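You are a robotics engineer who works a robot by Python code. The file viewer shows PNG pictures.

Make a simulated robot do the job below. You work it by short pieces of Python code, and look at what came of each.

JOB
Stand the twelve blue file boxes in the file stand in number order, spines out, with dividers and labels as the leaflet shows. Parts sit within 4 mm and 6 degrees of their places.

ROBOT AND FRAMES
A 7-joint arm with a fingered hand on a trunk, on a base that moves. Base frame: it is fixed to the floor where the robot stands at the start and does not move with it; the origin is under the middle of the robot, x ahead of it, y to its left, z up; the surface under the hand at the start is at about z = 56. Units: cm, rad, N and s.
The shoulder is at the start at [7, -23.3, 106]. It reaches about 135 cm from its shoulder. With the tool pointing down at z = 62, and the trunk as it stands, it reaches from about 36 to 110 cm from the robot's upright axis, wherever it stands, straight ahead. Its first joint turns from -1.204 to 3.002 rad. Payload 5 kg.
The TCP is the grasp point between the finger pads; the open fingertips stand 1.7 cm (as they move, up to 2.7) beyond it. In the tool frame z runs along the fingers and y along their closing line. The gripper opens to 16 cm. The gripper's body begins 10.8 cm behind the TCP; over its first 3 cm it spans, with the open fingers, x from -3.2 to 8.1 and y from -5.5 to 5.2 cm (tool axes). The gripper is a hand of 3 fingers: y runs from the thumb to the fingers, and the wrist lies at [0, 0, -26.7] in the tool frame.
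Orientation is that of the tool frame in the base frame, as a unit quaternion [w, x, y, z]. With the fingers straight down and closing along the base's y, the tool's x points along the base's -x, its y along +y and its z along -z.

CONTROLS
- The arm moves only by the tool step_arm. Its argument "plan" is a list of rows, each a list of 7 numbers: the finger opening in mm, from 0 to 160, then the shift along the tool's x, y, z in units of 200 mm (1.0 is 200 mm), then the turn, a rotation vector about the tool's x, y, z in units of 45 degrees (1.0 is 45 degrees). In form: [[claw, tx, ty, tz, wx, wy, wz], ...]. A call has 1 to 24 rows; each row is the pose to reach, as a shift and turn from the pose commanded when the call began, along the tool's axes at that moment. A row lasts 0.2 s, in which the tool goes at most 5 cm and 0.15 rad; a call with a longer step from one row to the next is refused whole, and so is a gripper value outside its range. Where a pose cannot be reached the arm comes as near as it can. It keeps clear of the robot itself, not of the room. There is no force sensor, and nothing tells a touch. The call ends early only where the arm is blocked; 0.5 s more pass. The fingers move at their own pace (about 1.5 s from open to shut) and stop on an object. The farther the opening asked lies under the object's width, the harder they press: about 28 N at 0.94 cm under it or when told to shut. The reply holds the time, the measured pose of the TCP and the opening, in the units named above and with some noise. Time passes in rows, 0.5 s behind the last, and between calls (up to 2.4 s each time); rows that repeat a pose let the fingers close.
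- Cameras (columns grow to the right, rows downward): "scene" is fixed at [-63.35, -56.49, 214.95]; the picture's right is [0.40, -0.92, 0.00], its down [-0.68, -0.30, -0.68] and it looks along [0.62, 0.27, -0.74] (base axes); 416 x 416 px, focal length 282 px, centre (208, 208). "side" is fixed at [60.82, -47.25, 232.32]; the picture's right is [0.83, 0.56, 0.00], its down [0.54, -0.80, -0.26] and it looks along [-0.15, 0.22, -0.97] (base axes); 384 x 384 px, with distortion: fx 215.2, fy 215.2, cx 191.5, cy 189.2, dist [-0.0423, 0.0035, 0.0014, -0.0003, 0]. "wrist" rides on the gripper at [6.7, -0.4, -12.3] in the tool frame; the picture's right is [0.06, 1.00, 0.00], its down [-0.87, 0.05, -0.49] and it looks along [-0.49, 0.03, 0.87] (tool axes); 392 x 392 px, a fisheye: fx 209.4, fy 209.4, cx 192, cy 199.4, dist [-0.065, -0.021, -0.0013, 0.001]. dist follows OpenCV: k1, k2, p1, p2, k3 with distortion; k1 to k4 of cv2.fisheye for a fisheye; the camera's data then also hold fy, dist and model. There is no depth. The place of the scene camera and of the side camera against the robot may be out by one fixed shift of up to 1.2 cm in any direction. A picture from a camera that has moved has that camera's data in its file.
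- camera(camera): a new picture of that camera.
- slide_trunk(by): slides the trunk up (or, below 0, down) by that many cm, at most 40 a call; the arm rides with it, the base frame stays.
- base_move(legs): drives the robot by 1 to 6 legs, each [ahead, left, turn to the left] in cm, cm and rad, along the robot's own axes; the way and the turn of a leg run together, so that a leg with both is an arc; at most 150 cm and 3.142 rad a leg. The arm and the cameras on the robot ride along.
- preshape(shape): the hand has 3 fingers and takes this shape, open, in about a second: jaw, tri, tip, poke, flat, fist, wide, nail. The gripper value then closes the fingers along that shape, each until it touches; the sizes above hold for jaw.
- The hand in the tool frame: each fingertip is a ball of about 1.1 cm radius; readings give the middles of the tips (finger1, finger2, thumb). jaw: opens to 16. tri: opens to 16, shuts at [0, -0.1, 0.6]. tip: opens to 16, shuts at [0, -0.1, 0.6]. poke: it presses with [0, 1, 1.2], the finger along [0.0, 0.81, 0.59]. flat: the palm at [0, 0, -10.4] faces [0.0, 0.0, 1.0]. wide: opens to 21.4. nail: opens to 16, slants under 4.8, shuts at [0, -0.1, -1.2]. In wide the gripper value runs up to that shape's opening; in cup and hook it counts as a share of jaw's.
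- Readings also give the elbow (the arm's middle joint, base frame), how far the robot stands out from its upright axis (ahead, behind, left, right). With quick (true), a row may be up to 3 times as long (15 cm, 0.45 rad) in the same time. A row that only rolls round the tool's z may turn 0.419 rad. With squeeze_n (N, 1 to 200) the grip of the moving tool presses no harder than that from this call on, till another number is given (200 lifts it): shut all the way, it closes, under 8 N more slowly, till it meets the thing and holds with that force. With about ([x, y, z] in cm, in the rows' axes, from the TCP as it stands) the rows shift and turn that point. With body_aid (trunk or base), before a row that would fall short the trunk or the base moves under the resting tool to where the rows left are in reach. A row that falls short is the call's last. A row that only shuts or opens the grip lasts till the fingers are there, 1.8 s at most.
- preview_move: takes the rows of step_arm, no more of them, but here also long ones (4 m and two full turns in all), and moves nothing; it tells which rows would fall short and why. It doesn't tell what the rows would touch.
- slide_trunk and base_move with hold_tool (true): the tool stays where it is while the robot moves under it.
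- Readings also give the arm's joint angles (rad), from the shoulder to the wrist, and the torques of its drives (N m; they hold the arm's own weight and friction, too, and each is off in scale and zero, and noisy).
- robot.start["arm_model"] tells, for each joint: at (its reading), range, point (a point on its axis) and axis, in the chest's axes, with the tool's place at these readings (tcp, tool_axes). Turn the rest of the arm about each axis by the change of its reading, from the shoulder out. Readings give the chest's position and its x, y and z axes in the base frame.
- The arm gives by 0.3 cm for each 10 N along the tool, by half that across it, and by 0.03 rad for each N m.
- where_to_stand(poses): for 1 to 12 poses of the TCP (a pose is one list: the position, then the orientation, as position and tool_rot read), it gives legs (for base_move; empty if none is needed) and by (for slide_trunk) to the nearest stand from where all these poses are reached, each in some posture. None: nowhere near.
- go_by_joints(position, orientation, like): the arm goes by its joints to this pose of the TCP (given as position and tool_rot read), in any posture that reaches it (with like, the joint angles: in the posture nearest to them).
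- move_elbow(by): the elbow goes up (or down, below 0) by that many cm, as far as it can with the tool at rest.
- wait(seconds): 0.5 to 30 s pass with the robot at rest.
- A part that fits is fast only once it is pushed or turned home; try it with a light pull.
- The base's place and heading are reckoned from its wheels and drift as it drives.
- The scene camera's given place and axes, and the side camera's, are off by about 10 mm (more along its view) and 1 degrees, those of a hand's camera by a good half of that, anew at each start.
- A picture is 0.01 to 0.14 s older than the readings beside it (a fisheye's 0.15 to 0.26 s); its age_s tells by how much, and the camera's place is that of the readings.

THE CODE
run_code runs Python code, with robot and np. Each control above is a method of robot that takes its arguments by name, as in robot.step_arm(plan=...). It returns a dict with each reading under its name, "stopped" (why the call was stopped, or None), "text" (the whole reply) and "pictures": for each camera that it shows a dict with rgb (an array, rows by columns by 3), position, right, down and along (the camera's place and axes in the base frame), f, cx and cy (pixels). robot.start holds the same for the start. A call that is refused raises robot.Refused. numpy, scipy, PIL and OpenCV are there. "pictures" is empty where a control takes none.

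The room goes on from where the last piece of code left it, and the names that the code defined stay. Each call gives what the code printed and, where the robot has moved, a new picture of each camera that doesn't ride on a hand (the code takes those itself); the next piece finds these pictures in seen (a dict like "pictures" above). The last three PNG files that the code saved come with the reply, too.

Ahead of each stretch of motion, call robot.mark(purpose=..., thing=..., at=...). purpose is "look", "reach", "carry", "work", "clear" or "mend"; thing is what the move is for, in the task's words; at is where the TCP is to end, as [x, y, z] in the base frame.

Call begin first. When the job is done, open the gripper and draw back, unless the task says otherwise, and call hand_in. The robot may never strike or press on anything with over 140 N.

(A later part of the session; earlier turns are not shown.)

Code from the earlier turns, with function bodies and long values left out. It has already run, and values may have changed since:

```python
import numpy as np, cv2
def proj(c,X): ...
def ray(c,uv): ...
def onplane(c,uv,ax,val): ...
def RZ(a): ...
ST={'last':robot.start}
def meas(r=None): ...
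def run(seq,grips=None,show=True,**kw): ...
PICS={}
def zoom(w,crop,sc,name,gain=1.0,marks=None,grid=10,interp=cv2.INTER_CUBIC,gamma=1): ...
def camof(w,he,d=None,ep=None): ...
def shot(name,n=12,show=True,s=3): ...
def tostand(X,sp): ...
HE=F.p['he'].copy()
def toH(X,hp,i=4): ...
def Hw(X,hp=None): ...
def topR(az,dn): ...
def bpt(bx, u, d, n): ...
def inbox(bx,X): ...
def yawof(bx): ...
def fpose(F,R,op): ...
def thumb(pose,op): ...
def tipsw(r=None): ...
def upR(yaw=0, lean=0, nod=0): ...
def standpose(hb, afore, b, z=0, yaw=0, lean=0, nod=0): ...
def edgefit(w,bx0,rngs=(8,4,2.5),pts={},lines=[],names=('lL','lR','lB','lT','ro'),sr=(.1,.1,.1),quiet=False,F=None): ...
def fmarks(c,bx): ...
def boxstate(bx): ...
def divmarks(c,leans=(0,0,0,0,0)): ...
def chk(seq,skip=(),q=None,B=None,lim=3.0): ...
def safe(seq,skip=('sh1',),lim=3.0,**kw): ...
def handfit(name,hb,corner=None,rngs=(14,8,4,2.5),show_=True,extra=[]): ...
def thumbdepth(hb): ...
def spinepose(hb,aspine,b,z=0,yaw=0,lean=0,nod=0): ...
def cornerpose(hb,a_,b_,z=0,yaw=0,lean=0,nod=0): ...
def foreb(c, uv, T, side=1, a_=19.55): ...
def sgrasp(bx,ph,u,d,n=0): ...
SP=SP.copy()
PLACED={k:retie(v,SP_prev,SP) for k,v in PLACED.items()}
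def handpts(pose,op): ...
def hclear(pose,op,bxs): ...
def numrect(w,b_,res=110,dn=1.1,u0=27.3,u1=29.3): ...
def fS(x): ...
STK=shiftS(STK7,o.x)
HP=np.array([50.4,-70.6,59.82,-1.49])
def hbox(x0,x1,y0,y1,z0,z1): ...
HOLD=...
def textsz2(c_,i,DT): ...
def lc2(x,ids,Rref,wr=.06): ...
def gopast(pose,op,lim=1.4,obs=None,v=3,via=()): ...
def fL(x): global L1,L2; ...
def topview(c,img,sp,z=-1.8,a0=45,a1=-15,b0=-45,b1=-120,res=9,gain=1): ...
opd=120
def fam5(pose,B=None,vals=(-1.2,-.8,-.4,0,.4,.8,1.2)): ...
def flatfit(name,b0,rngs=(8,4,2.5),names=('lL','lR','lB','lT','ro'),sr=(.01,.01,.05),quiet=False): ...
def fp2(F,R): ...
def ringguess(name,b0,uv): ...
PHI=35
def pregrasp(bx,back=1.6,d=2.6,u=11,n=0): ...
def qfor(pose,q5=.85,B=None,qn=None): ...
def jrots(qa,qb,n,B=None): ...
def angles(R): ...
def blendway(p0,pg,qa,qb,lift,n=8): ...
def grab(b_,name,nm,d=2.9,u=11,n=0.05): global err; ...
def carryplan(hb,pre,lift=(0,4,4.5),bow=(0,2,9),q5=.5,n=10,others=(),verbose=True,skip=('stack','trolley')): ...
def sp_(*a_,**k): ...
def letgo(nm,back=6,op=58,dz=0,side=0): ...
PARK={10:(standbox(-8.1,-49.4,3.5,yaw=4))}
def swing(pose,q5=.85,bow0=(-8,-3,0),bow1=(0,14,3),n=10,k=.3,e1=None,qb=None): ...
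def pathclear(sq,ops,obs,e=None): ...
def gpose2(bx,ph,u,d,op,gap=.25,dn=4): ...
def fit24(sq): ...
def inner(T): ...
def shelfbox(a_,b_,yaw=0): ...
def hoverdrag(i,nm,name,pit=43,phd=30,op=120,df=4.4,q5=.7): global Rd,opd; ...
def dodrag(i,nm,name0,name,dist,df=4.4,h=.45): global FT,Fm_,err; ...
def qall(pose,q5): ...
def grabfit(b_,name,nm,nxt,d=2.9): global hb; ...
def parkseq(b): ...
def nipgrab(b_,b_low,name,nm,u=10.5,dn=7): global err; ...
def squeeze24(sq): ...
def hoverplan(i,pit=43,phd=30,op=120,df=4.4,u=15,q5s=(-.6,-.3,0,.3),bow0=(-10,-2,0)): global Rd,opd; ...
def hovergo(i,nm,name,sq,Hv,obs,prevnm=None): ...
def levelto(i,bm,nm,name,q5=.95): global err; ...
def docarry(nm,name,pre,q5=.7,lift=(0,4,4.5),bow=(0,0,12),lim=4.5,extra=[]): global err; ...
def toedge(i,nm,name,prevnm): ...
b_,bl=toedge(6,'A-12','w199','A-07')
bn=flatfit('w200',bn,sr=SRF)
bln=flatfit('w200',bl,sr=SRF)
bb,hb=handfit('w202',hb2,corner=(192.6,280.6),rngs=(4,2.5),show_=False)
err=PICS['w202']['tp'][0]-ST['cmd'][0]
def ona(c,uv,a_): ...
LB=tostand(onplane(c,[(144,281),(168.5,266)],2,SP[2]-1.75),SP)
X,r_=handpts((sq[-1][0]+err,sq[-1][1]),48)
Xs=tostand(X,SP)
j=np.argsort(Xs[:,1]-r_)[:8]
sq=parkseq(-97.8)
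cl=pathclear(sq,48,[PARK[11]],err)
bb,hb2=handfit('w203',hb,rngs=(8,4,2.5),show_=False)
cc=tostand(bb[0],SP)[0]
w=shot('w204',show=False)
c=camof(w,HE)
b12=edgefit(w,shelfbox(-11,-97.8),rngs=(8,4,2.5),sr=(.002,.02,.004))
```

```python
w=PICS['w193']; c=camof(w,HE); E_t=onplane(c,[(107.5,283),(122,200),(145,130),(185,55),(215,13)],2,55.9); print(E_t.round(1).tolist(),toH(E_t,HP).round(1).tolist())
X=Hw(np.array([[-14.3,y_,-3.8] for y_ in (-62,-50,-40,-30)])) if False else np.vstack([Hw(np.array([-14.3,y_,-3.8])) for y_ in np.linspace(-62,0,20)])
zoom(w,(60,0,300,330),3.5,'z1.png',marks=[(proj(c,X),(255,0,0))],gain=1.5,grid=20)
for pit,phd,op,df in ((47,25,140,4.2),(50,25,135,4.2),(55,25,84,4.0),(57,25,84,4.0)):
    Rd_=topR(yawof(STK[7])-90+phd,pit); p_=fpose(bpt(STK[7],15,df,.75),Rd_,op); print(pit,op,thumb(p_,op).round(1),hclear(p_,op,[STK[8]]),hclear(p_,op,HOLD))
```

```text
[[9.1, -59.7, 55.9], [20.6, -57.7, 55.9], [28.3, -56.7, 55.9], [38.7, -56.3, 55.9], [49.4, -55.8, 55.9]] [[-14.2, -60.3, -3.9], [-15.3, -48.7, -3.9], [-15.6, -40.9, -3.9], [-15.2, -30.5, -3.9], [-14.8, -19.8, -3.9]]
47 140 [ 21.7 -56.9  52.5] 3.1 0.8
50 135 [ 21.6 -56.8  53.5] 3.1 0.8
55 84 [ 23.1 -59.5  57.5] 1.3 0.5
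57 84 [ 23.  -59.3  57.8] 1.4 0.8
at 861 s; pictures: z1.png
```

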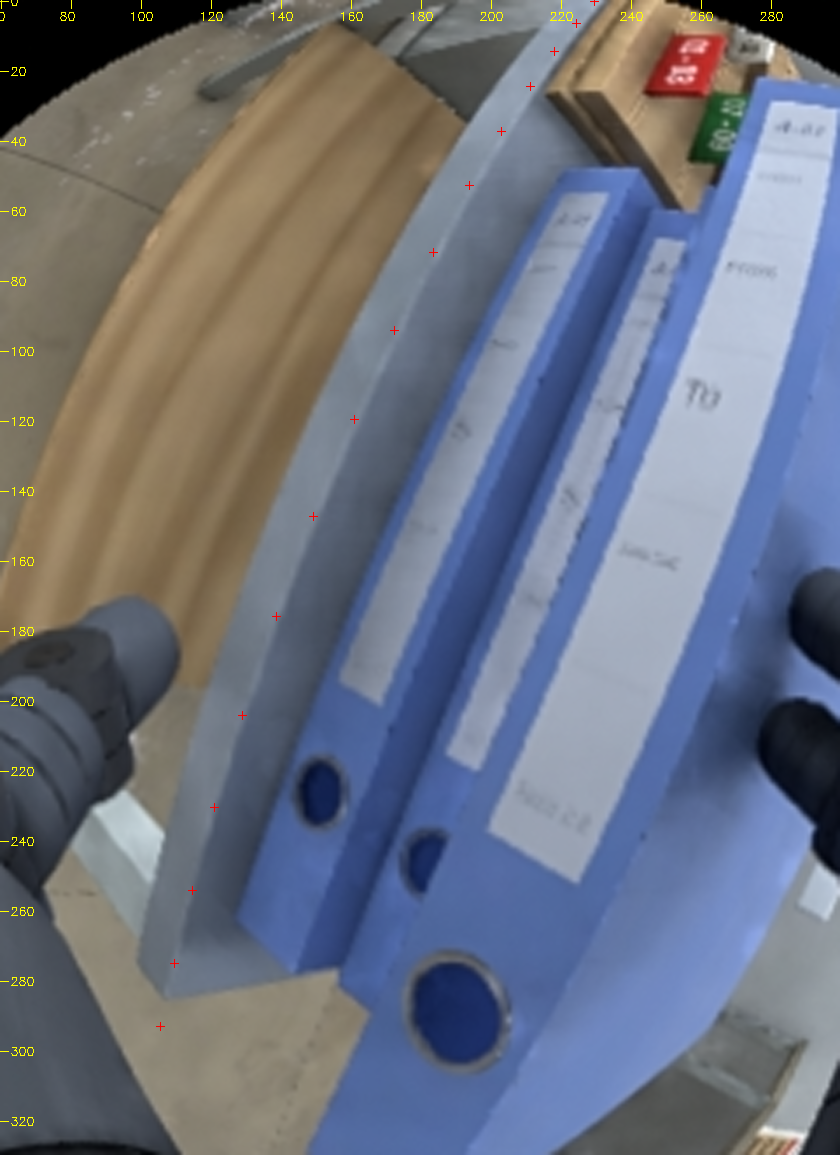

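```python
Hv,opts,obs=hoverplan(7,pit=49,phd=25,op=142,df=4.2,q5s=(-.2,.1,.4),bow0=(-12,2,0))
k=min(opts,key=lambda k:abs(k-.1)); hovergo(7,'A-06','w205',opts[k],Hv,obs,'A-12')
```

```text
thumb at drag [  9.7  -7.2 -10.4] 1.2
{'ok': True, 'q': array([-0.73,  0.38,  1.2 ,  1.86, -0.94, -1.31,  2.01]), 'm': 0.28, 'cl': (15.1, 'postR', 0)}
-0.2 19 q5 range -0.94 0.52 [-0.73  0.38  1.2   1.86 -0.94 -1.31  2.01] 0.28 (15.1, 'postR', 0)
{'ok': True, 'q': array([-0.54,  0.23,  1.24,  1.9 , -0.32, -1.39,  1.21]), 'm': 0.4, 'cl': (15.1, 'postR', 0)}
0.1 19 q5 range -0.32 0.58 [-0.54  0.23  1.24  1.9  -0.32 -1.39  1.21] 0.4 (15.1, 'postR', 0)
{'ok': True, 'q': array([-0.48,  0.2 ,  1.22,  1.9 ,  0.07, -1.4 ,  0.8 ]), 'm': 0.46, 'cl': (15.0, 'postR', 0)}
0.4 20 q5 range 0.07 0.83 [-0.48  0.2   1.22  1.9   0.07 -1.4   0.8 ] 0.46 (15.0, 'postR', 0)
hand clear [7.1, 10.5, 14.0, 16.8, 19.6, 22.6, 24.9, 23.2, 21.1, 19.2, 17.1, 15.0, 12.6, 9.9, 6.9, 4.1, 2.4, 1.6]
{'ok': True, 'q': array([-0.54,  0.23,  1.24,  1.9 , -0.32, -1.39,  1.21]), 'm': 0.4, 'cl': (15.1, 'postR', 0)}
t 865.7 stop None pos [24.1, -61.4, 61.33] open 14.31 q [-0.572, 0.243, 1.248, 1.915, -0.482, -1.398, 1.384] elbow [-34.02, -38.77, 72.61] base [-48.7, 4.1, 0.815] chest [-48.42, 3.43, 118.01]
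  err [-0.06 -0.23  0.1 ] [ 0.01  0.05 -0.05]
d(u,v,n) [-0.09 -0.1   0.24] rot(u,v,n) [0.01 0.03 0.5 ] sd deg [0.03 0.09 0.14] {'lL': (20, 0.7), 'lR': (20, 0.5), 'lB': (8, 0.2), 'lT': (8, -0.2), 'ro': (20, 0.1)}
  spine@11 [ 22.98 -63.67  61.41] yaw 3.1 n [0.01 0.   1.  ]
d(u,v,n) [0.32 0.41 0.1 ] rot(u,v,n) [ 0.01  0.05 -0.67] sd deg [0.03 0.11 0.11] {'lL': (20, 0.4), 'lR': (20, 0.3), 'lB': (8, 0.1), 'lT': (8, -0.2), 'ro': (24, 0.4)}
  spine@11 [ 23.69 -61.37  57.85] yaw 1.9 n [ 0. -0.  1.]
at 866 s; pictures: scene, side, z1.png
```

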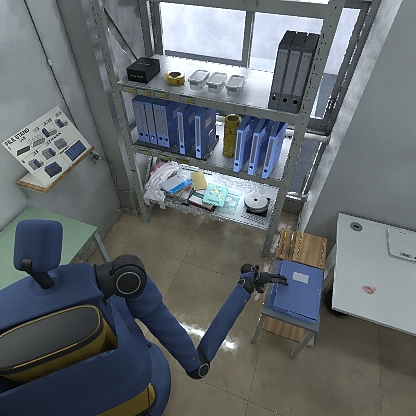

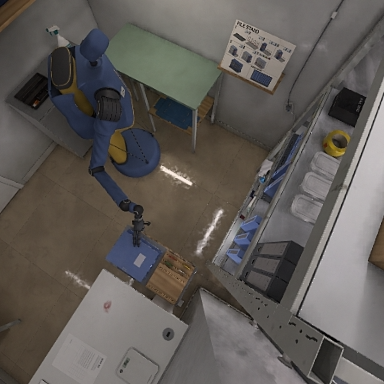

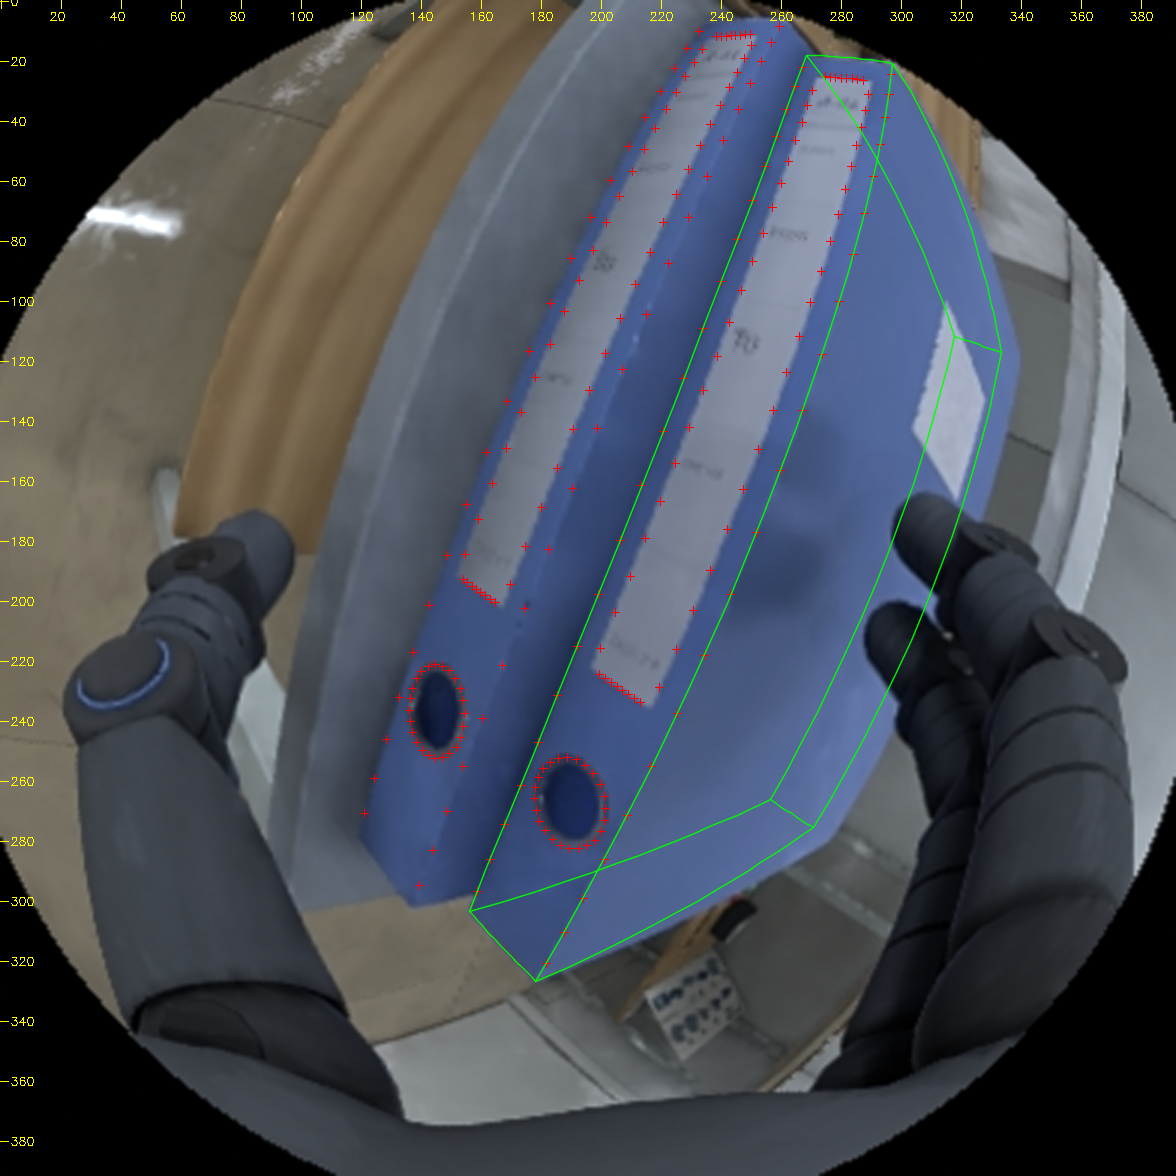

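```python
bn=dodrag(7,'A-06','w205','w206',8.7,df=4.2,h=.3)
```

```text
{'ok': True, 'q': array([-0.66,  0.27,  1.03,  1.97, -0.32, -1.44,  1.48]), 'm': 0.49, 'cl': (32.7, 'desk', 2)}
thumb clear 1.0
t 868.1 stop None pos [23.47, -53.25, 58.79] open 14.31 q [-0.682, 0.271, 1.012, 1.995, -0.312, -1.449, 1.503] elbow [-36.09, -43.01, 75.78] base [-48.69, 4.1, 0.815] chest [-48.54, 3.42, 118.11]
  err [-0.29 -0.32  0.15] [-0.28 -0.29 -0.08]
[-2.4 -0.4 -5. ] [[-0.08000000000000007, -0.17999999999999972, 0.0], [0.06000000000000005, -0.13000000000000078, 0.029999999999999916], [0.0, 0.0, 0.0]]
d(u,v,n) [-0.2   0.75 -0.53] rot(u,v,n) [ 0.   -0.02  0.1 ] sd deg [0.03 0.08 0.14] {'lL': (20, 0.2), 'lR': (20, 0.2), 'lB': (8, 0.3), 'lT': (8, -0.1), 'ro': (24, 0.2)}
  spine@11 [ 22.32 -55.24  60.89] yaw 3.2 n [0.01 0.   1.  ]
d(u,v,n) [0. 0. 0.] rot(u,v,n) [0. 0. 0.] sd deg [0.03 0.11 2.86] {'lL': (0, None), 'lB': (0, None), 'ro': (0, None)}
  spine@11 [ 23.69 -61.37  57.85] yaw 1.9 n [ 0. -0.  1.]
overhang [ 9.8 -6.2  3. ]
moved [10.8 -8.5 -0.5] [[16.2, 3.3, 0.9], [13.6, 4.6, 0.9], [9.9, -7.3, -9.7]]
at 868 s; pictures: scene, side, z1.png
```

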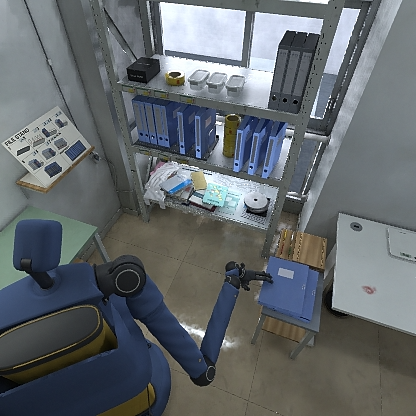

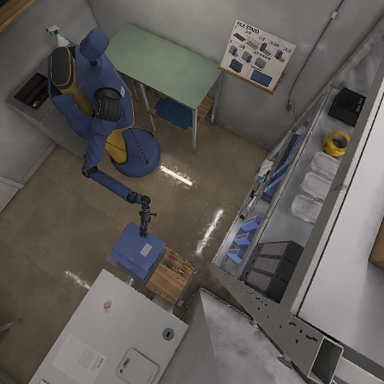

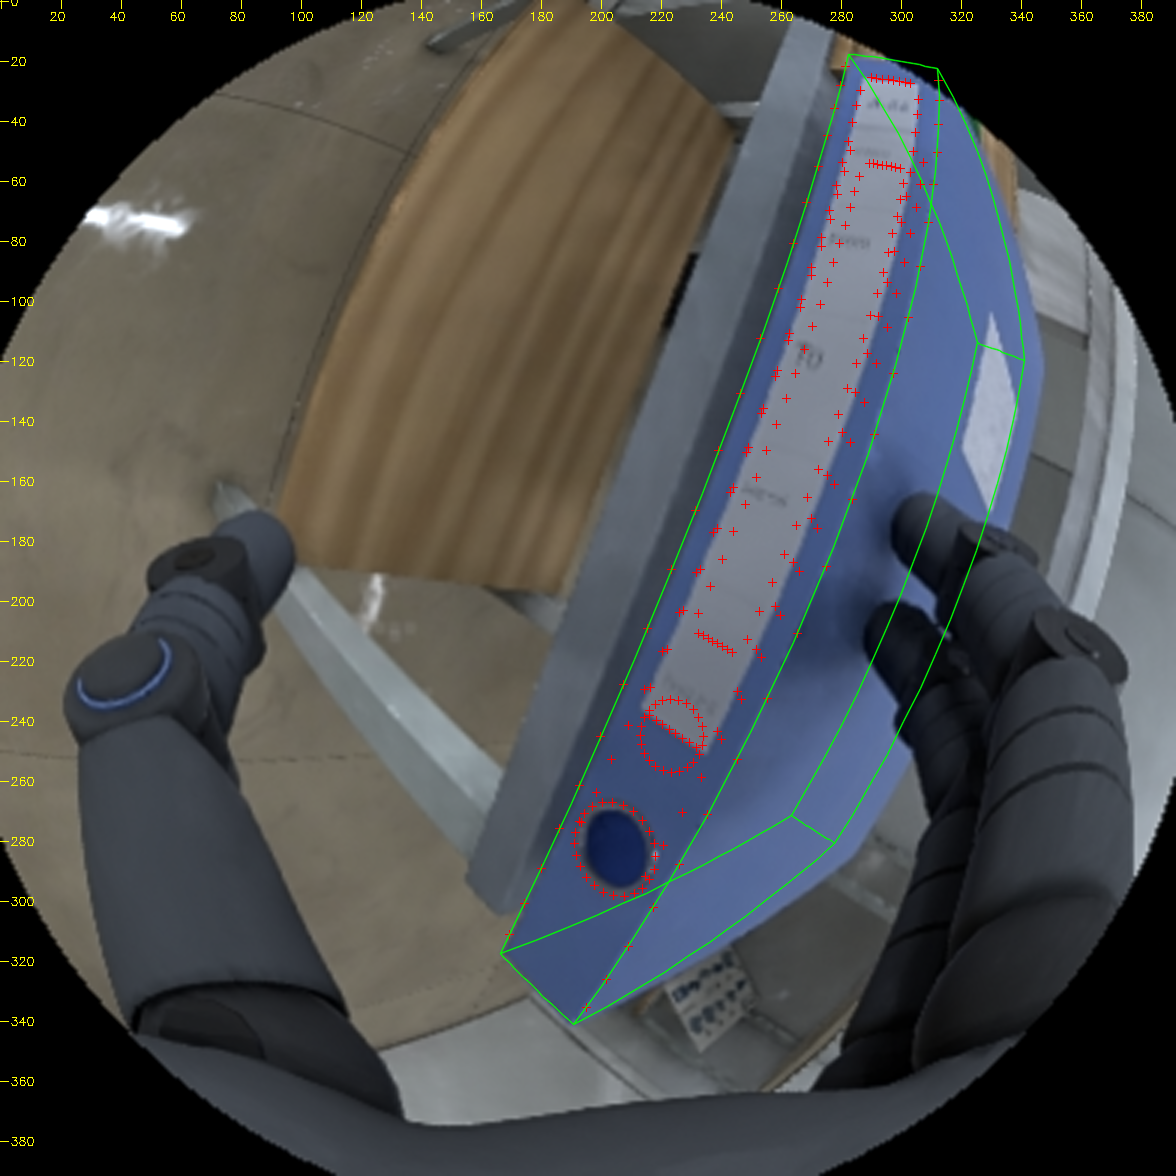

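```python
import inspect
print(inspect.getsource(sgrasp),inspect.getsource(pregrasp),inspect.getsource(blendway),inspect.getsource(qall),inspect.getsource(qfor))
bm=(bn[0]+[0,0,.3],bn[1],bn[2]); print(bpt(bm,11,0,0), bpt(STK[8],11,0,0))
pg=pregrasp(bm); qa=np.array(ST['last']['joint angles']); e_=meas()[0]-ST['cmd'][0]; e_[2]-=.2; p0=(ST['cmd'][0]+e_,ST['cmd'][1]); obs=[bm,STK[8]]+HOLD
print(pg[0],angles(pg[1]),qall(pg,.95))
Wy=blendway(p0,pg,qa,qall(pg,.95),lambda t,dj:dj*[.5,0,0]+np.array([0,.3,1.3])*min(1,t/.12)*(1-t),n=8); sq=[(p_-e_,R_) for p_,R_ in Wy]; ops=list(np.interp(np.arange(len(sq)),[0,1,len(sq)-1],[opd,opd-6,62]))
o=chk(sq,('stack','trolley')); print([float(hclear(p_,g_,obs)) for p_,g_ in zip(Wy,ops)]); print(o['Q'])
g=sgrasp(bm,PHI,11,2.9,n=.05)
for op in (56,50,44,30): print(op,hclear(g,op,[STK[8]]),[hclear(g,op,[h_]) for h_ in HOLD])
print(HOLD)
```

```text
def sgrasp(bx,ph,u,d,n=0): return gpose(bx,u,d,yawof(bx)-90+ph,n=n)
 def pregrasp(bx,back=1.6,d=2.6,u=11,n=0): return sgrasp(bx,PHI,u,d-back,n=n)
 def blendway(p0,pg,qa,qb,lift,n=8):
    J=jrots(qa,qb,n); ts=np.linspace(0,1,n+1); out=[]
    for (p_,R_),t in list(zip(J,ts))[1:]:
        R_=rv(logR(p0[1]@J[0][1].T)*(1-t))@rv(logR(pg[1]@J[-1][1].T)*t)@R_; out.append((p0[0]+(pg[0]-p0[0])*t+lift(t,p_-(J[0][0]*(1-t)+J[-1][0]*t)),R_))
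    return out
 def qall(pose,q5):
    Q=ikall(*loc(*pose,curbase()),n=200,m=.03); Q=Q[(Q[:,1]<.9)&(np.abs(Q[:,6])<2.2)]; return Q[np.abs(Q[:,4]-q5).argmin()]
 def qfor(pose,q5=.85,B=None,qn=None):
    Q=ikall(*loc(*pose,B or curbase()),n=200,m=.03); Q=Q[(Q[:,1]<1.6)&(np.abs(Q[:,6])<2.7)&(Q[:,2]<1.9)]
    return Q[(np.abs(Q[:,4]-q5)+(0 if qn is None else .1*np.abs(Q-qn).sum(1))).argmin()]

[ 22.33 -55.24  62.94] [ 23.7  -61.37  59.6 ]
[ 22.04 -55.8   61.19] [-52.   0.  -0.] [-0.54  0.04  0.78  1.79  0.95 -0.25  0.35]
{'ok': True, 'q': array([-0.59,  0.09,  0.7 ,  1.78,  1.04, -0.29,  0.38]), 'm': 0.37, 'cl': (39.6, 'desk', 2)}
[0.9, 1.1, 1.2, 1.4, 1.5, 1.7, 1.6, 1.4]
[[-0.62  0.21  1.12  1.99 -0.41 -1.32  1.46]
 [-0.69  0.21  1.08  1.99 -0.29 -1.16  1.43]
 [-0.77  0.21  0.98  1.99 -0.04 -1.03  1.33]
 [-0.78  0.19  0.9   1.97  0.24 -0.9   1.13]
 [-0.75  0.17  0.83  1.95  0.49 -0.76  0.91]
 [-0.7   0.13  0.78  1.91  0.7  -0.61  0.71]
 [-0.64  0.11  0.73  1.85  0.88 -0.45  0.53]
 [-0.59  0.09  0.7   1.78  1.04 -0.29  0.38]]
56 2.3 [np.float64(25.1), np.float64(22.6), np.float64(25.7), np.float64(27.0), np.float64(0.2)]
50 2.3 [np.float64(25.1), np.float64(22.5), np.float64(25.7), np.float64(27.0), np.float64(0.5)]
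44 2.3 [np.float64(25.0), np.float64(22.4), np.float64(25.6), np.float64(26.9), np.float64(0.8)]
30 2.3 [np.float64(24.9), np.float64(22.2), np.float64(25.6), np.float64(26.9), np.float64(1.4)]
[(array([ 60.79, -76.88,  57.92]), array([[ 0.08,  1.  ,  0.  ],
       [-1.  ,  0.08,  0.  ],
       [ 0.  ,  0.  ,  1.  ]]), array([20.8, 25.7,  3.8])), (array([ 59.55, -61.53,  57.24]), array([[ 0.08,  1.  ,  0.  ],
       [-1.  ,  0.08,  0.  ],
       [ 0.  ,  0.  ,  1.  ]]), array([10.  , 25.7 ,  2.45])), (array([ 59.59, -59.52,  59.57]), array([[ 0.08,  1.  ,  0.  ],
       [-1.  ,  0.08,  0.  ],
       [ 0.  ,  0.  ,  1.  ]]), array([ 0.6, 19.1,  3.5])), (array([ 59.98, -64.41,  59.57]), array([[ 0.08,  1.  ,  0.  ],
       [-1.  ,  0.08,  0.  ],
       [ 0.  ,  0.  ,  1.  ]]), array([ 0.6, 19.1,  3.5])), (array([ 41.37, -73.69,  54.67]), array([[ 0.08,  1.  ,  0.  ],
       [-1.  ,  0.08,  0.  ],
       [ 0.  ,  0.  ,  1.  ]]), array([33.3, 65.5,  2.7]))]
at 868 s; pictures: none, as the robot has not moved
```

```python
b6,bl=levelto(7,bm,'A-06','w207')
print(bpt(b6,11,0,-1.75),yawof(b6), bpt(bl,11,0,-1.75),yawof(bl))
```

```text
{'ok': True, 'q': array([-0.59,  0.09,  0.7 ,  1.78,  1.04, -0.29,  0.38]), 'm': 0.37, 'cl': (39.6, 'desk', 2)}
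[0.9, 1.1, 1.2, 1.4, 1.5, 1.7, 1.6, 1.4]
Traceback (most recent call last):
  File "code465", line 1, in <module>
    b6,bl=levelto(7,bm,'A-06','w207')
          ~~~~~~~^^^^^^^^^^^^^^^^^^^^
  File "code451", line 7, in levelto
    run(sq,ops); w=shot(name,show=False); c=camof(w,HE); b_=flatfit(name,bm,sr=SRF); mk_=fmarks(c,b_); print(inbox(b_,tipsw()).tolist())
    ~~~^^^^^^^^
  File "code8", line 50, in run
    r=robot.step_arm(plan=torows(seq[a_:b_],grips[a_:b_]),**kw); ST['last']=r; ST['grip']=grips[b_-1]
Refused: row 6 steps farther than a row can; nothing moved
at 868 s; pictures: scene, side
```

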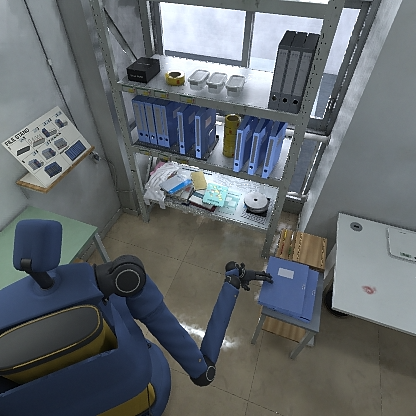

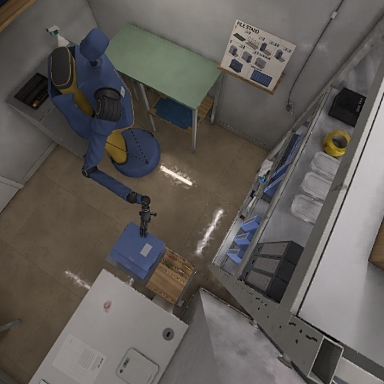

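```python
src=inspect.getsource(levelto).replace("q5=.95):","q5=.95,n=10,opend=60):").replace("n=8)","n=n)").replace("opd-6,62]","opd-6,opend]")
src=src.replace("    robot.mark(","    st=[np.linalg.norm(logR(b_[1]@a_[1].T)) for a_,b_ in zip([ST['cmd']]+sq[:-1],sq)]; print(np.round(st,3)); assert max(st)<.149\n    robot.mark(")
exec(src); LEVSRC=src
b6,bl=levelto(7,bm,'A-06','w207')
print(bpt(b6,11,0,-1.75),yawof(b6), bpt(bl,11,0,-1.75),yawof(bl))
```

```text
{'ok': True, 'q': array([-0.62,  0.13,  0.65,  1.78,  1.1 , -0.32,  0.41]), 'm': 0.34, 'cl': (39.6, 'desk', 3)}
[0.7, 0.9, 0.9, 1.0, 1.2, 1.4, 1.5, 1.5, 1.5, 1.4]
Traceback (most recent call last):
  File "code466", line 4, in <module>
    b6,bl=levelto(7,bm,'A-06','w207')
          ~~~~~~~^^^^^^^^^^^^^^^^^^^^
AssertionError
at 868 s; pictures: none, as the robot has not moved
```

```python
src=LEVSRC.replace("assert min(cl)>.7","assert min(cl[1:])>.7 and cl[0]>.4"); exec(src); LEVSRC=src
b6,bl=levelto(7,bm,'A-06','w207')
print(bpt(b6,11,0,-1.75),yawof(b6), bpt(bl,11,0,-1.75),yawof(bl))
```

```text
{'ok': True, 'q': array([-0.62,  0.13,  0.65,  1.78,  1.1 , -0.32,  0.41]), 'm': 0.34, 'cl': (39.6, 'desk', 3)}
[0.7, 0.9, 0.9, 1.0, 1.2, 1.4, 1.5, 1.5, 1.5, 1.4]
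[0.1  0.09 0.09 0.09 0.1  0.11 0.12 0.13 0.14 0.16]
Traceback (most recent call last):
  File "code467", line 2, in <module>
    b6,bl=levelto(7,bm,'A-06','w207')
          ~~~~~~~^^^^^^^^^^^^^^^^^^^^
AssertionError
at 868 s; pictures: none, as the robot has not moved
```

```python
b6,bl=levelto(7,bm,'A-06','w207',n=12)
print(bpt(b6,11,0,-1.75),yawof(b6), bpt(bl,11,0,-1.75),yawof(bl))
```

```text
{'ok': True, 'q': array([-0.54,  0.05,  0.77,  1.79,  0.97, -0.25,  0.35]), 'm': 0.45, 'cl': (39.6, 'desk', 4)}
[0.5, 0.8, 0.8, 0.9, 1.0, 1.1, 1.3, 1.4, 1.5, 1.5, 1.5, 1.4]
[0.08 0.08 0.08 0.08 0.08 0.08 0.09 0.1  0.11 0.11 0.12 0.13]
t 871.8 stop None pos [22.3, -55.48, 61.47] open 5.94 q [-0.677, 0.204, 0.546, 1.784, 1.21, -0.372, 0.44] elbow [-39.28, -39.03, 73.41] base [-48.69, 4.1, 0.815] chest [-48.55, 3.44, 118.12]
  err [-0.03  0.    0.23] [ 0.13 -0.13  0.21]
d(u,v,n) [ 0.32  0.25 -0.03] rot(u,v,n) [-0.   -0.07 -0.33] sd deg [0.03 0.06 0.16] {'lL': (20, 0.6), 'lR': (20, 0.6), 'lB': (8, 0.5), 'lT': (8, -0.2), 'ro': (24, 0.2)}
  spine@11 [ 22.63 -54.97  61.16] yaw 2.8 n [0. 0. 1.]
[[12.2, 0.2, 2.6], [9.8, 1.9, 2.5], [10.9, 0.9, -5.6]]
d(u,v,n) [ 0.08  0.33 -0.16] rot(u,v,n) [ 0.    0.09 -0.81] sd deg [0.03 0.09 0.3 ] {'lL': (18, 0.4), 'lR': (20, 0.3), 'lB': (8, 0.4), 'lT': (8, -0.1), 'ro': (14, 0.2)}
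  spine@11 [ 23.76 -61.05  57.69] yaw 1.1 n [ 0. -0.  1.]
overhang [10.  -6.1  3.5]
[ 22.63 -54.97  61.16] 2.845711817049999 [ 23.76 -61.05  57.69] 1.1402633203146195
at 872 s; pictures: scene, side, z1.png
```

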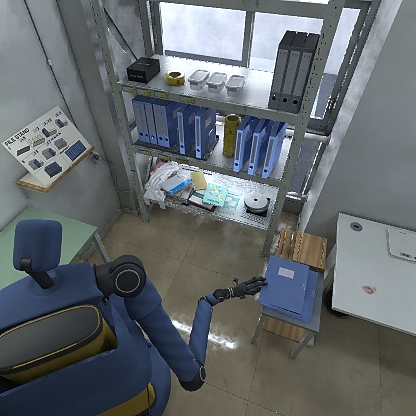

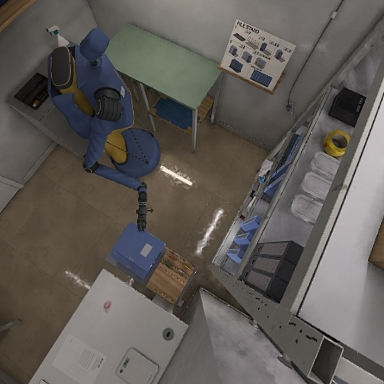

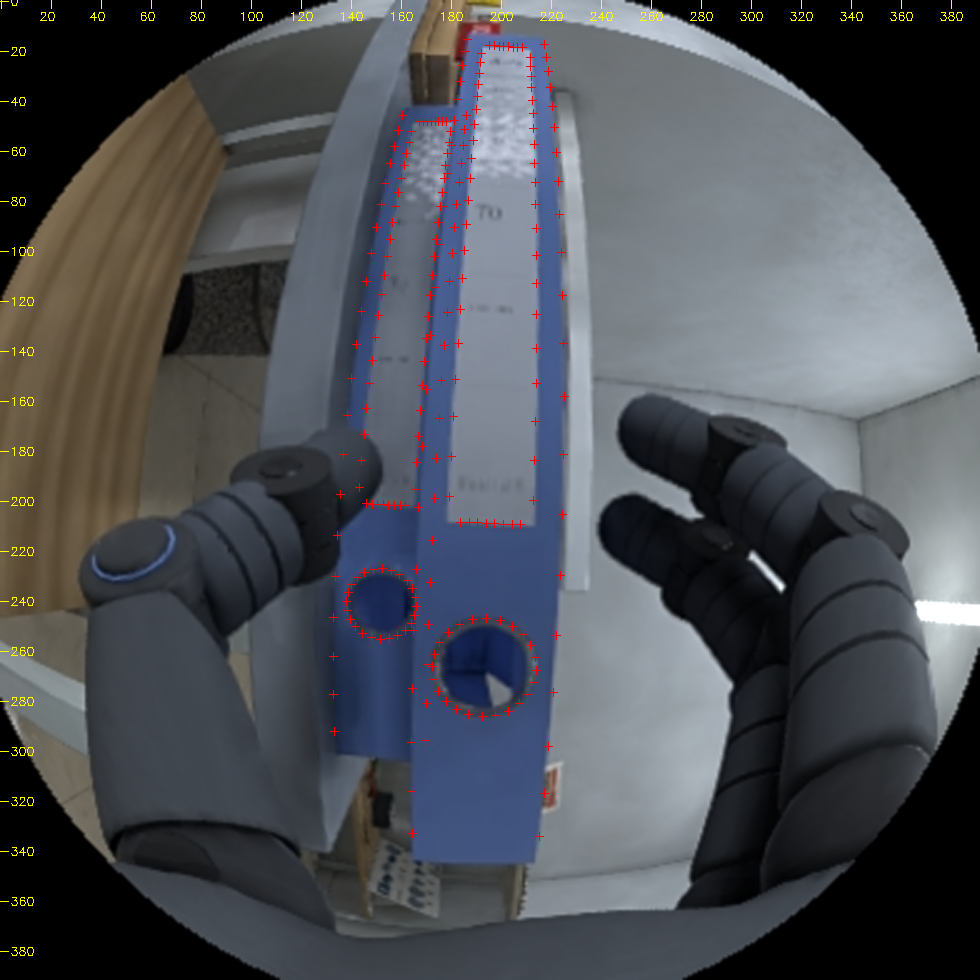

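```python
w=PICS['w207']
zoom(w,(180,10,225,60),18,'z1.png',gain=1.2)
```

```text
at 872 s; pictures: z1.png
```

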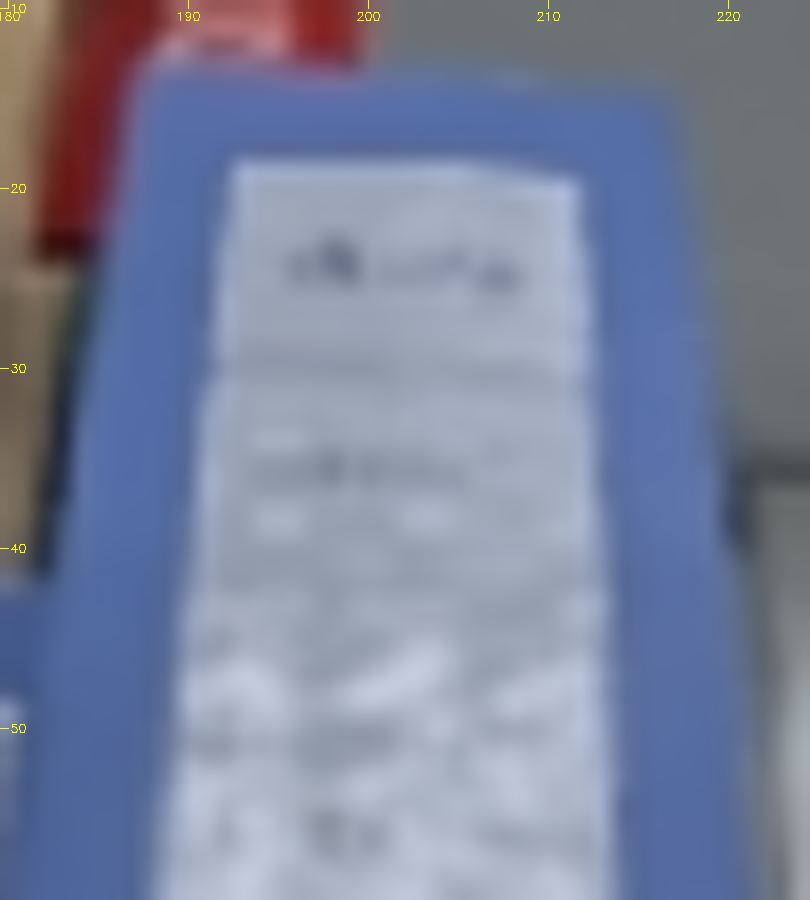

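```python
STK[8]=bl; ST['grip']=50
bb=grabfit(b6,'w207','A-06','w208'); del STK[7]; print(thumbdepth(hb))
```

```text
{'ok': True, 'q': array([-0.68,  0.21,  0.58,  1.74,  1.17, -0.38,  0.48]), 'm': 0.28, 'cl': (40.3, 'desk', 1)}
t 873.9 stop None pos [22.58, -57.42, 61.03] open 3.38 q [-0.684, 0.213, 0.567, 1.763, 1.19, -0.382, 0.468] elbow [-38.87, -39.69, 73.82] base [-48.69, 4.1, 0.815] chest [-48.55, 3.42, 118.12]
  err [ 0.16 -0.04 -0.07] [ 0.28 -0.27  0.13]
[[12.4, 2.1, 0.7], [9.8, 3.7, 0.7], [11.1, 2.8, -4.4]]
d(u,v,n) [-0.22 -0.06 -0.12] rot(u,v,n) [-0.05 -0.05  0.22] sd deg [0.18 0.06 0.13] {'lL': (20, 0.7), 'lR': (20, 0.7), 'lB': (8, 0.3), 'lT': (8, -0.3), 'ro': (24, 0.1)}
[[12.6, 2.1, 0.8], [10.0, 3.6, 0.8], [11.3, 2.7, -4.3]]
2.668367713277231
at 874 s; pictures: scene, side
```

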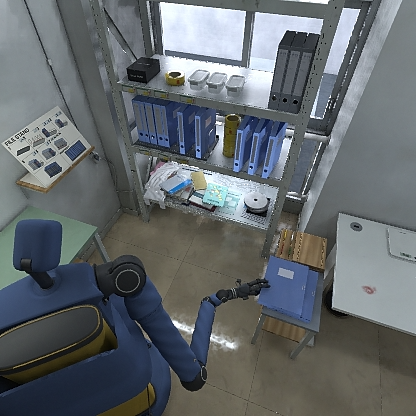

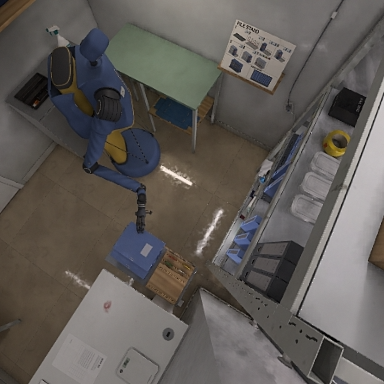

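```python
err=meas()[0]-ST['cmd'][0]
pre=cornerpose(hb,-12.5,-30.5,3,yaw=22,nod=-4); print(pre[0],angles(pre[1]))
oth=list(STK.values())+HOLD+list(PARK.values())+list(PLACED.values())
for q5 in (.4,.7,1.0):
    sq,o,cl=carryplan(hb,pre,others=oth,q5=q5,bow=(0,0,12),lift=(0,4,6),verbose=False)
    print(q5,len(sq),o['q'],o['m'],[round(float(c[1]),1) for c in cl],[round(float(c[0][0]),1) for c in cl])
```

```text
[ 54.09  24.04 104.6 ] [ 26. -39.  90.]
{'ok': True, 'q': array([0.14, 0.46, 0.13, 1.8 , 0.38, 0.13, 1.9 ]), 'm': 0.24, 'cl': (34.5, 'green', 27)}
0.4 29 [0.14 0.46 0.13 1.8  0.38 0.13 1.9 ] 0.24 [1.3, 4.4, 7.4, 9.5, 11.1, 12.2, 13.1, 14.0, 14.8, 16.1, 17.8, 17.5, 15.5, 13.9, 12.0, 10.4, 8.8, 8.4, 9.4, 11.7, 11.1, 8.3, 7.3, 6.9, 7.3, 7.1, 5.5, 5.8, 6.9] [12.4, 14.4, 16.8, 19.3, 21.0, 22.8, 24.7, 26.9, 25.1, 22.8, 20.7, 18.6, 16.8, 15.6, 15.0, 15.0, 14.8, 14.1, 13.2, 12.1, 10.9, 9.5, 8.2, 6.9, 5.4, 4.1, 3.0, 3.3, 3.8]
{'ok': True, 'q': array([0.14, 0.48, 0.12, 1.8 , 0.39, 0.13, 1.9 ]), 'm': 0.25, 'cl': (34.5, 'green', 27)}
0.7 29 [0.14 0.48 0.12 1.8  0.39 0.13 1.9 ] 0.25 [1.3, 4.4, 7.4, 9.5, 10.9, 12.0, 12.8, 13.6, 14.4, 15.7, 17.6, 17.7, 15.8, 14.3, 12.5, 11.0, 9.3, 8.7, 9.6, 11.8, 12.0, 9.1, 8.0, 7.5, 7.5, 7.3, 5.6, 5.8, 6.9] [12.4, 14.4, 16.8, 19.3, 21.0, 22.8, 24.7, 26.9, 25.2, 22.9, 20.8, 18.8, 17.3, 16.3, 15.9, 16.0, 15.6, 14.9, 13.9, 12.6, 11.2, 9.8, 8.4, 7.1, 5.5, 4.1, 3.1, 3.3, 3.8]
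{'ok': True, 'q': array([0.14, 0.49, 0.11, 1.8 , 0.41, 0.13, 1.91]), 'm': 0.25, 'cl': (34.4, 'green', 26)}
1.0 29 [0.14 0.49 0.11 1.8  0.41 0.13 1.91] 0.25 [1.3, 4.4, 7.4, 9.3, 10.6, 11.5, 12.2, 12.8, 13.5, 14.9, 16.9, 17.7, 15.9, 14.4, 12.7, 11.3, 9.7, 9.1, 10.0, 12.0, 12.5, 9.7, 8.6, 8.1, 7.9, 7.4, 5.7, 5.9, 6.9] [12.4, 14.4, 16.8, 19.4, 21.1, 22.9, 24.9, 27.1, 25.0, 22.8, 20.8, 18.8, 17.3, 16.4, 16.1, 16.3, 16.0, 15.3, 14.3, 13.1, 11.7, 10.3, 8.8, 7.3, 5.8, 4.3, 3.2, 3.4, 3.8]
at 874 s; pictures: none, as the robot has not moved
```

```python
bb,hb2=docarry('A-06','w209',pre,q5=.7,lift=(0,4,6),extra=[PLACED[4],PLACED[5],PARK[7]])
```

```text
{'ok': True, 'q': array([0.14, 0.48, 0.12, 1.8 , 0.39, 0.13, 1.9 ]), 'm': 0.25, 'cl': (34.5, 'green', 27)}
{'ok': True, 'q': array([0.14, 0.5 , 0.1 , 1.8 , 0.42, 0.13, 1.92]), 'm': 0.24, 'cl': (34.5, 'green', 22)}
24 [1.7, 5.4, 8.5, 10.7, 12.0, 13.0, 14.0, 15.2, 17.3, 17.6, 15.3, 13.3, 11.6, 9.4, 8.9, 10.3, 13.1, 9.4, 7.9, 7.3, 7.6, 5.8, 5.7, 6.9] [12.6, 15.2, 18.2, 20.7, 22.8, 25.1, 26.6, 23.7, 21.1, 18.7, 16.9, 16.0, 16.0, 15.7, 14.8, 13.4, 11.8, 10.0, 8.3, 6.5, 4.7, 3.2, 3.2, 3.8]
t 879.7 stop None pos [53.82, 23.98, 104.63] open 3.32 q [0.141, 0.518, 0.054, 1.813, 0.464, 0.112, 1.922] elbow [0.4, -18.6, 70.78] base [-48.69, 4.1, 0.815] chest [-48.27, 3.62, 118.2]
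  err [-0.11 -0.09 -0.04] [ 0.09 -0.06  0.15]
d(u,v,n) [ 0.34 -0.03  0.15] rot(u,v,n) [ 0.   1.6 -6.2] sd deg [0.28 0.05 0.11] {'lL': (20, 0.1), 'lR': (20, 0.1), 'lB': (8, -0.0), 'lT': (8, -0.1), 'ro': (24, -0.1)}
centre [-24.97 -33.51  17.19] fore-bottom [-14.23 -29.63   0.77] spine-bottom [-36.46 -38.62   1.64] yaw 22.0 lean -2.2 nod 1.3
inner corner pred [197.2 286.1]
2.4732059871760512
at 880 s; pictures: scene, side, z1.png, z2.png
```

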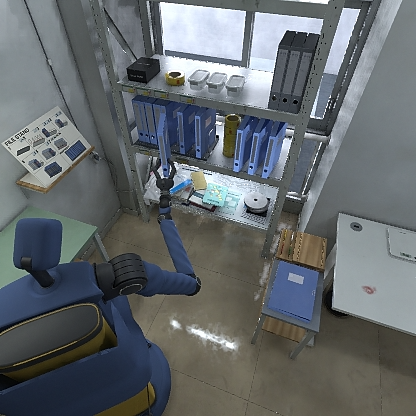

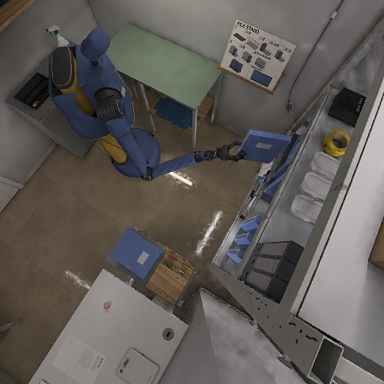

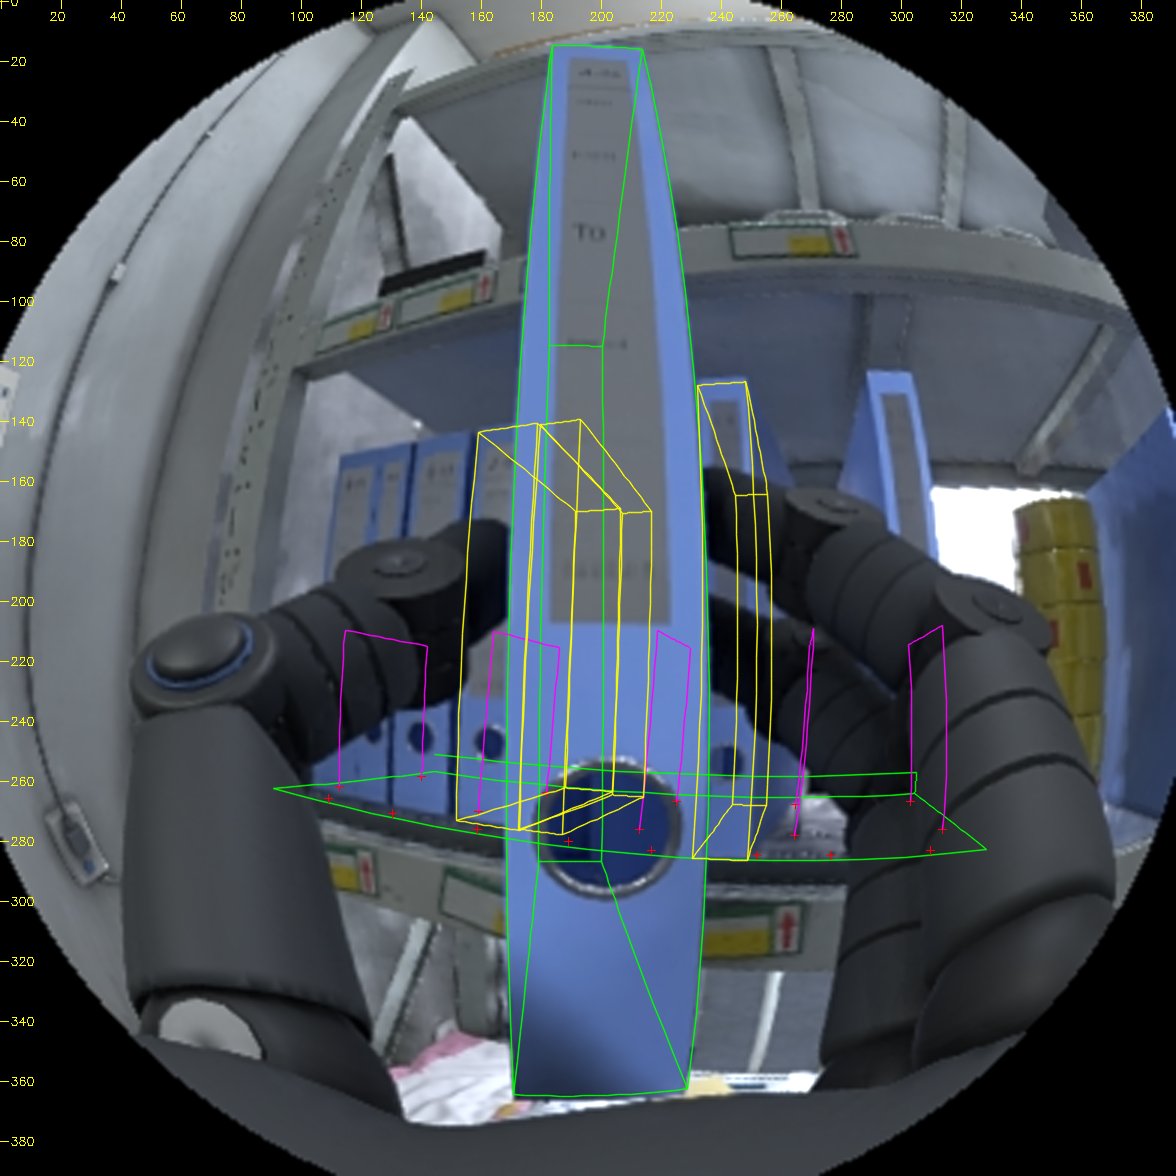

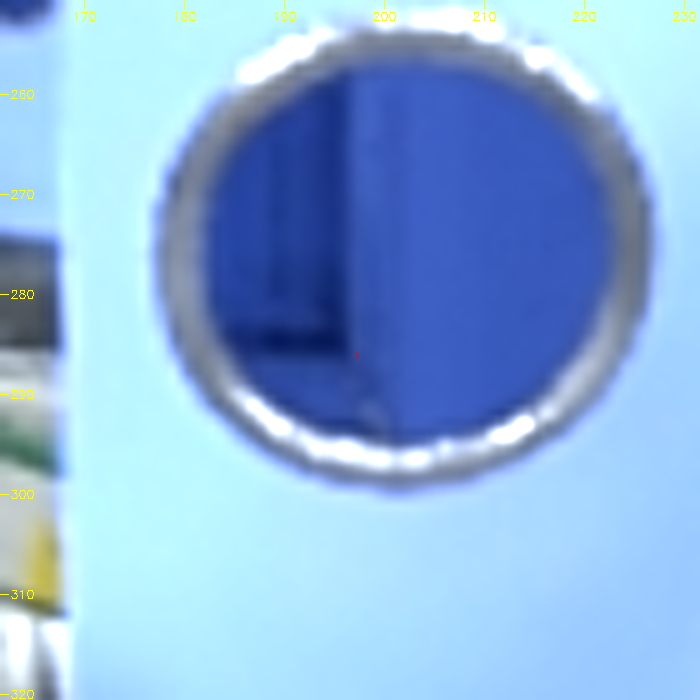

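```python
bb,hb=handfit('w209',hb2,corner=(196.2,286.2),rngs=(4,2.5),show_=False); print(thumbdepth(hb))
err=PICS['w209']['tp'][0]-ST['cmd'][0]; print(err)
print(inbox(bb,tipsw()).tolist())
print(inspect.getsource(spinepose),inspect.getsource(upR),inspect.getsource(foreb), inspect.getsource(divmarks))
for k,v in PARK.items(): print(k,end=' '); boxstate(v)
for k,v in PLACED.items(): print(k,end=' '); boxstate(v)
```

```text
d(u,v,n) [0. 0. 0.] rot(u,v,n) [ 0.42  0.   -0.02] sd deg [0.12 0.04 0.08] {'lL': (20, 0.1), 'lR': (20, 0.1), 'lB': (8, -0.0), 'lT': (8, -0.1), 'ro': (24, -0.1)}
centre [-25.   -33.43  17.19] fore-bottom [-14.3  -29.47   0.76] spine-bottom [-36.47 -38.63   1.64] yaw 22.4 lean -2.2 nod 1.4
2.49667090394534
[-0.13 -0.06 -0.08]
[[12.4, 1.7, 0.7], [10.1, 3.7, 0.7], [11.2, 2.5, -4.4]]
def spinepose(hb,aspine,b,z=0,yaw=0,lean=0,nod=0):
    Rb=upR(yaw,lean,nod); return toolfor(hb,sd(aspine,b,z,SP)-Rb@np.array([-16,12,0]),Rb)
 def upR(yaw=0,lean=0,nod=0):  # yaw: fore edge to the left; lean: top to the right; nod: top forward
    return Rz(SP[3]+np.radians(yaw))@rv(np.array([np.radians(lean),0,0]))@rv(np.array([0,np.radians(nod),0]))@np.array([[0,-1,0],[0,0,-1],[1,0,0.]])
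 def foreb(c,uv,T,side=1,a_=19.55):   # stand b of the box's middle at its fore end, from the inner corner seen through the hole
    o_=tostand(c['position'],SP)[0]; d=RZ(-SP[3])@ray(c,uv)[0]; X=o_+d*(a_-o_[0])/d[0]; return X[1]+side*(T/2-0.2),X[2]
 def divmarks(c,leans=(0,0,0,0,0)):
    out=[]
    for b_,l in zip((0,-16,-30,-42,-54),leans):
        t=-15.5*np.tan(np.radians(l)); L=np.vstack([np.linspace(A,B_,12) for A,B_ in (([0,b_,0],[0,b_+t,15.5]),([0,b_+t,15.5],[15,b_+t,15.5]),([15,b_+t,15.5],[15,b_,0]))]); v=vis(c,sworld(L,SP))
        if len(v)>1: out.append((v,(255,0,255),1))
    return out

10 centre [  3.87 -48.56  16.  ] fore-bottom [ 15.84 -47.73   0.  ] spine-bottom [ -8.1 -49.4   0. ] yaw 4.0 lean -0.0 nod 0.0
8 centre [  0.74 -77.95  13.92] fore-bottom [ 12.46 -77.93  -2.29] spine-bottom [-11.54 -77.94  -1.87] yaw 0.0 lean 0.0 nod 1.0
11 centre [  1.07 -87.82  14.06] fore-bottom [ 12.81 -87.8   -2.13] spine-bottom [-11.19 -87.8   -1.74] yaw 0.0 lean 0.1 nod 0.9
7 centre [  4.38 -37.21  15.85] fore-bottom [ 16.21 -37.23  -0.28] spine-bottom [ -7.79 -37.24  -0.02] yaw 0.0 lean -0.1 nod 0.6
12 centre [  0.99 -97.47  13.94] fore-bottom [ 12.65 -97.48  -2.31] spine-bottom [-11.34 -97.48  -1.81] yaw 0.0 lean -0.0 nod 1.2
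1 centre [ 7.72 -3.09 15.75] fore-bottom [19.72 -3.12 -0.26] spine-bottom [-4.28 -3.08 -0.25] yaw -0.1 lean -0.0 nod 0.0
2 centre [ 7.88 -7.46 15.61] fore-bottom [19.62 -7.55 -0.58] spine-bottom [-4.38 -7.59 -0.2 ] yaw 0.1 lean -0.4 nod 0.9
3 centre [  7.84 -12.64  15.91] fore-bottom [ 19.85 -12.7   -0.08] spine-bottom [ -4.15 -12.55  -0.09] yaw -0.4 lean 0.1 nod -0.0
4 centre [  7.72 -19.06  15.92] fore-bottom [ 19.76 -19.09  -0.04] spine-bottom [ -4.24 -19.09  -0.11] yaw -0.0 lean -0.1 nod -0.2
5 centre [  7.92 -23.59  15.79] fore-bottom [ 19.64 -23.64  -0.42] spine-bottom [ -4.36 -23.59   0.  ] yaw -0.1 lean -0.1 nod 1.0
at 880 s; pictures: none, as the robot has not moved
```

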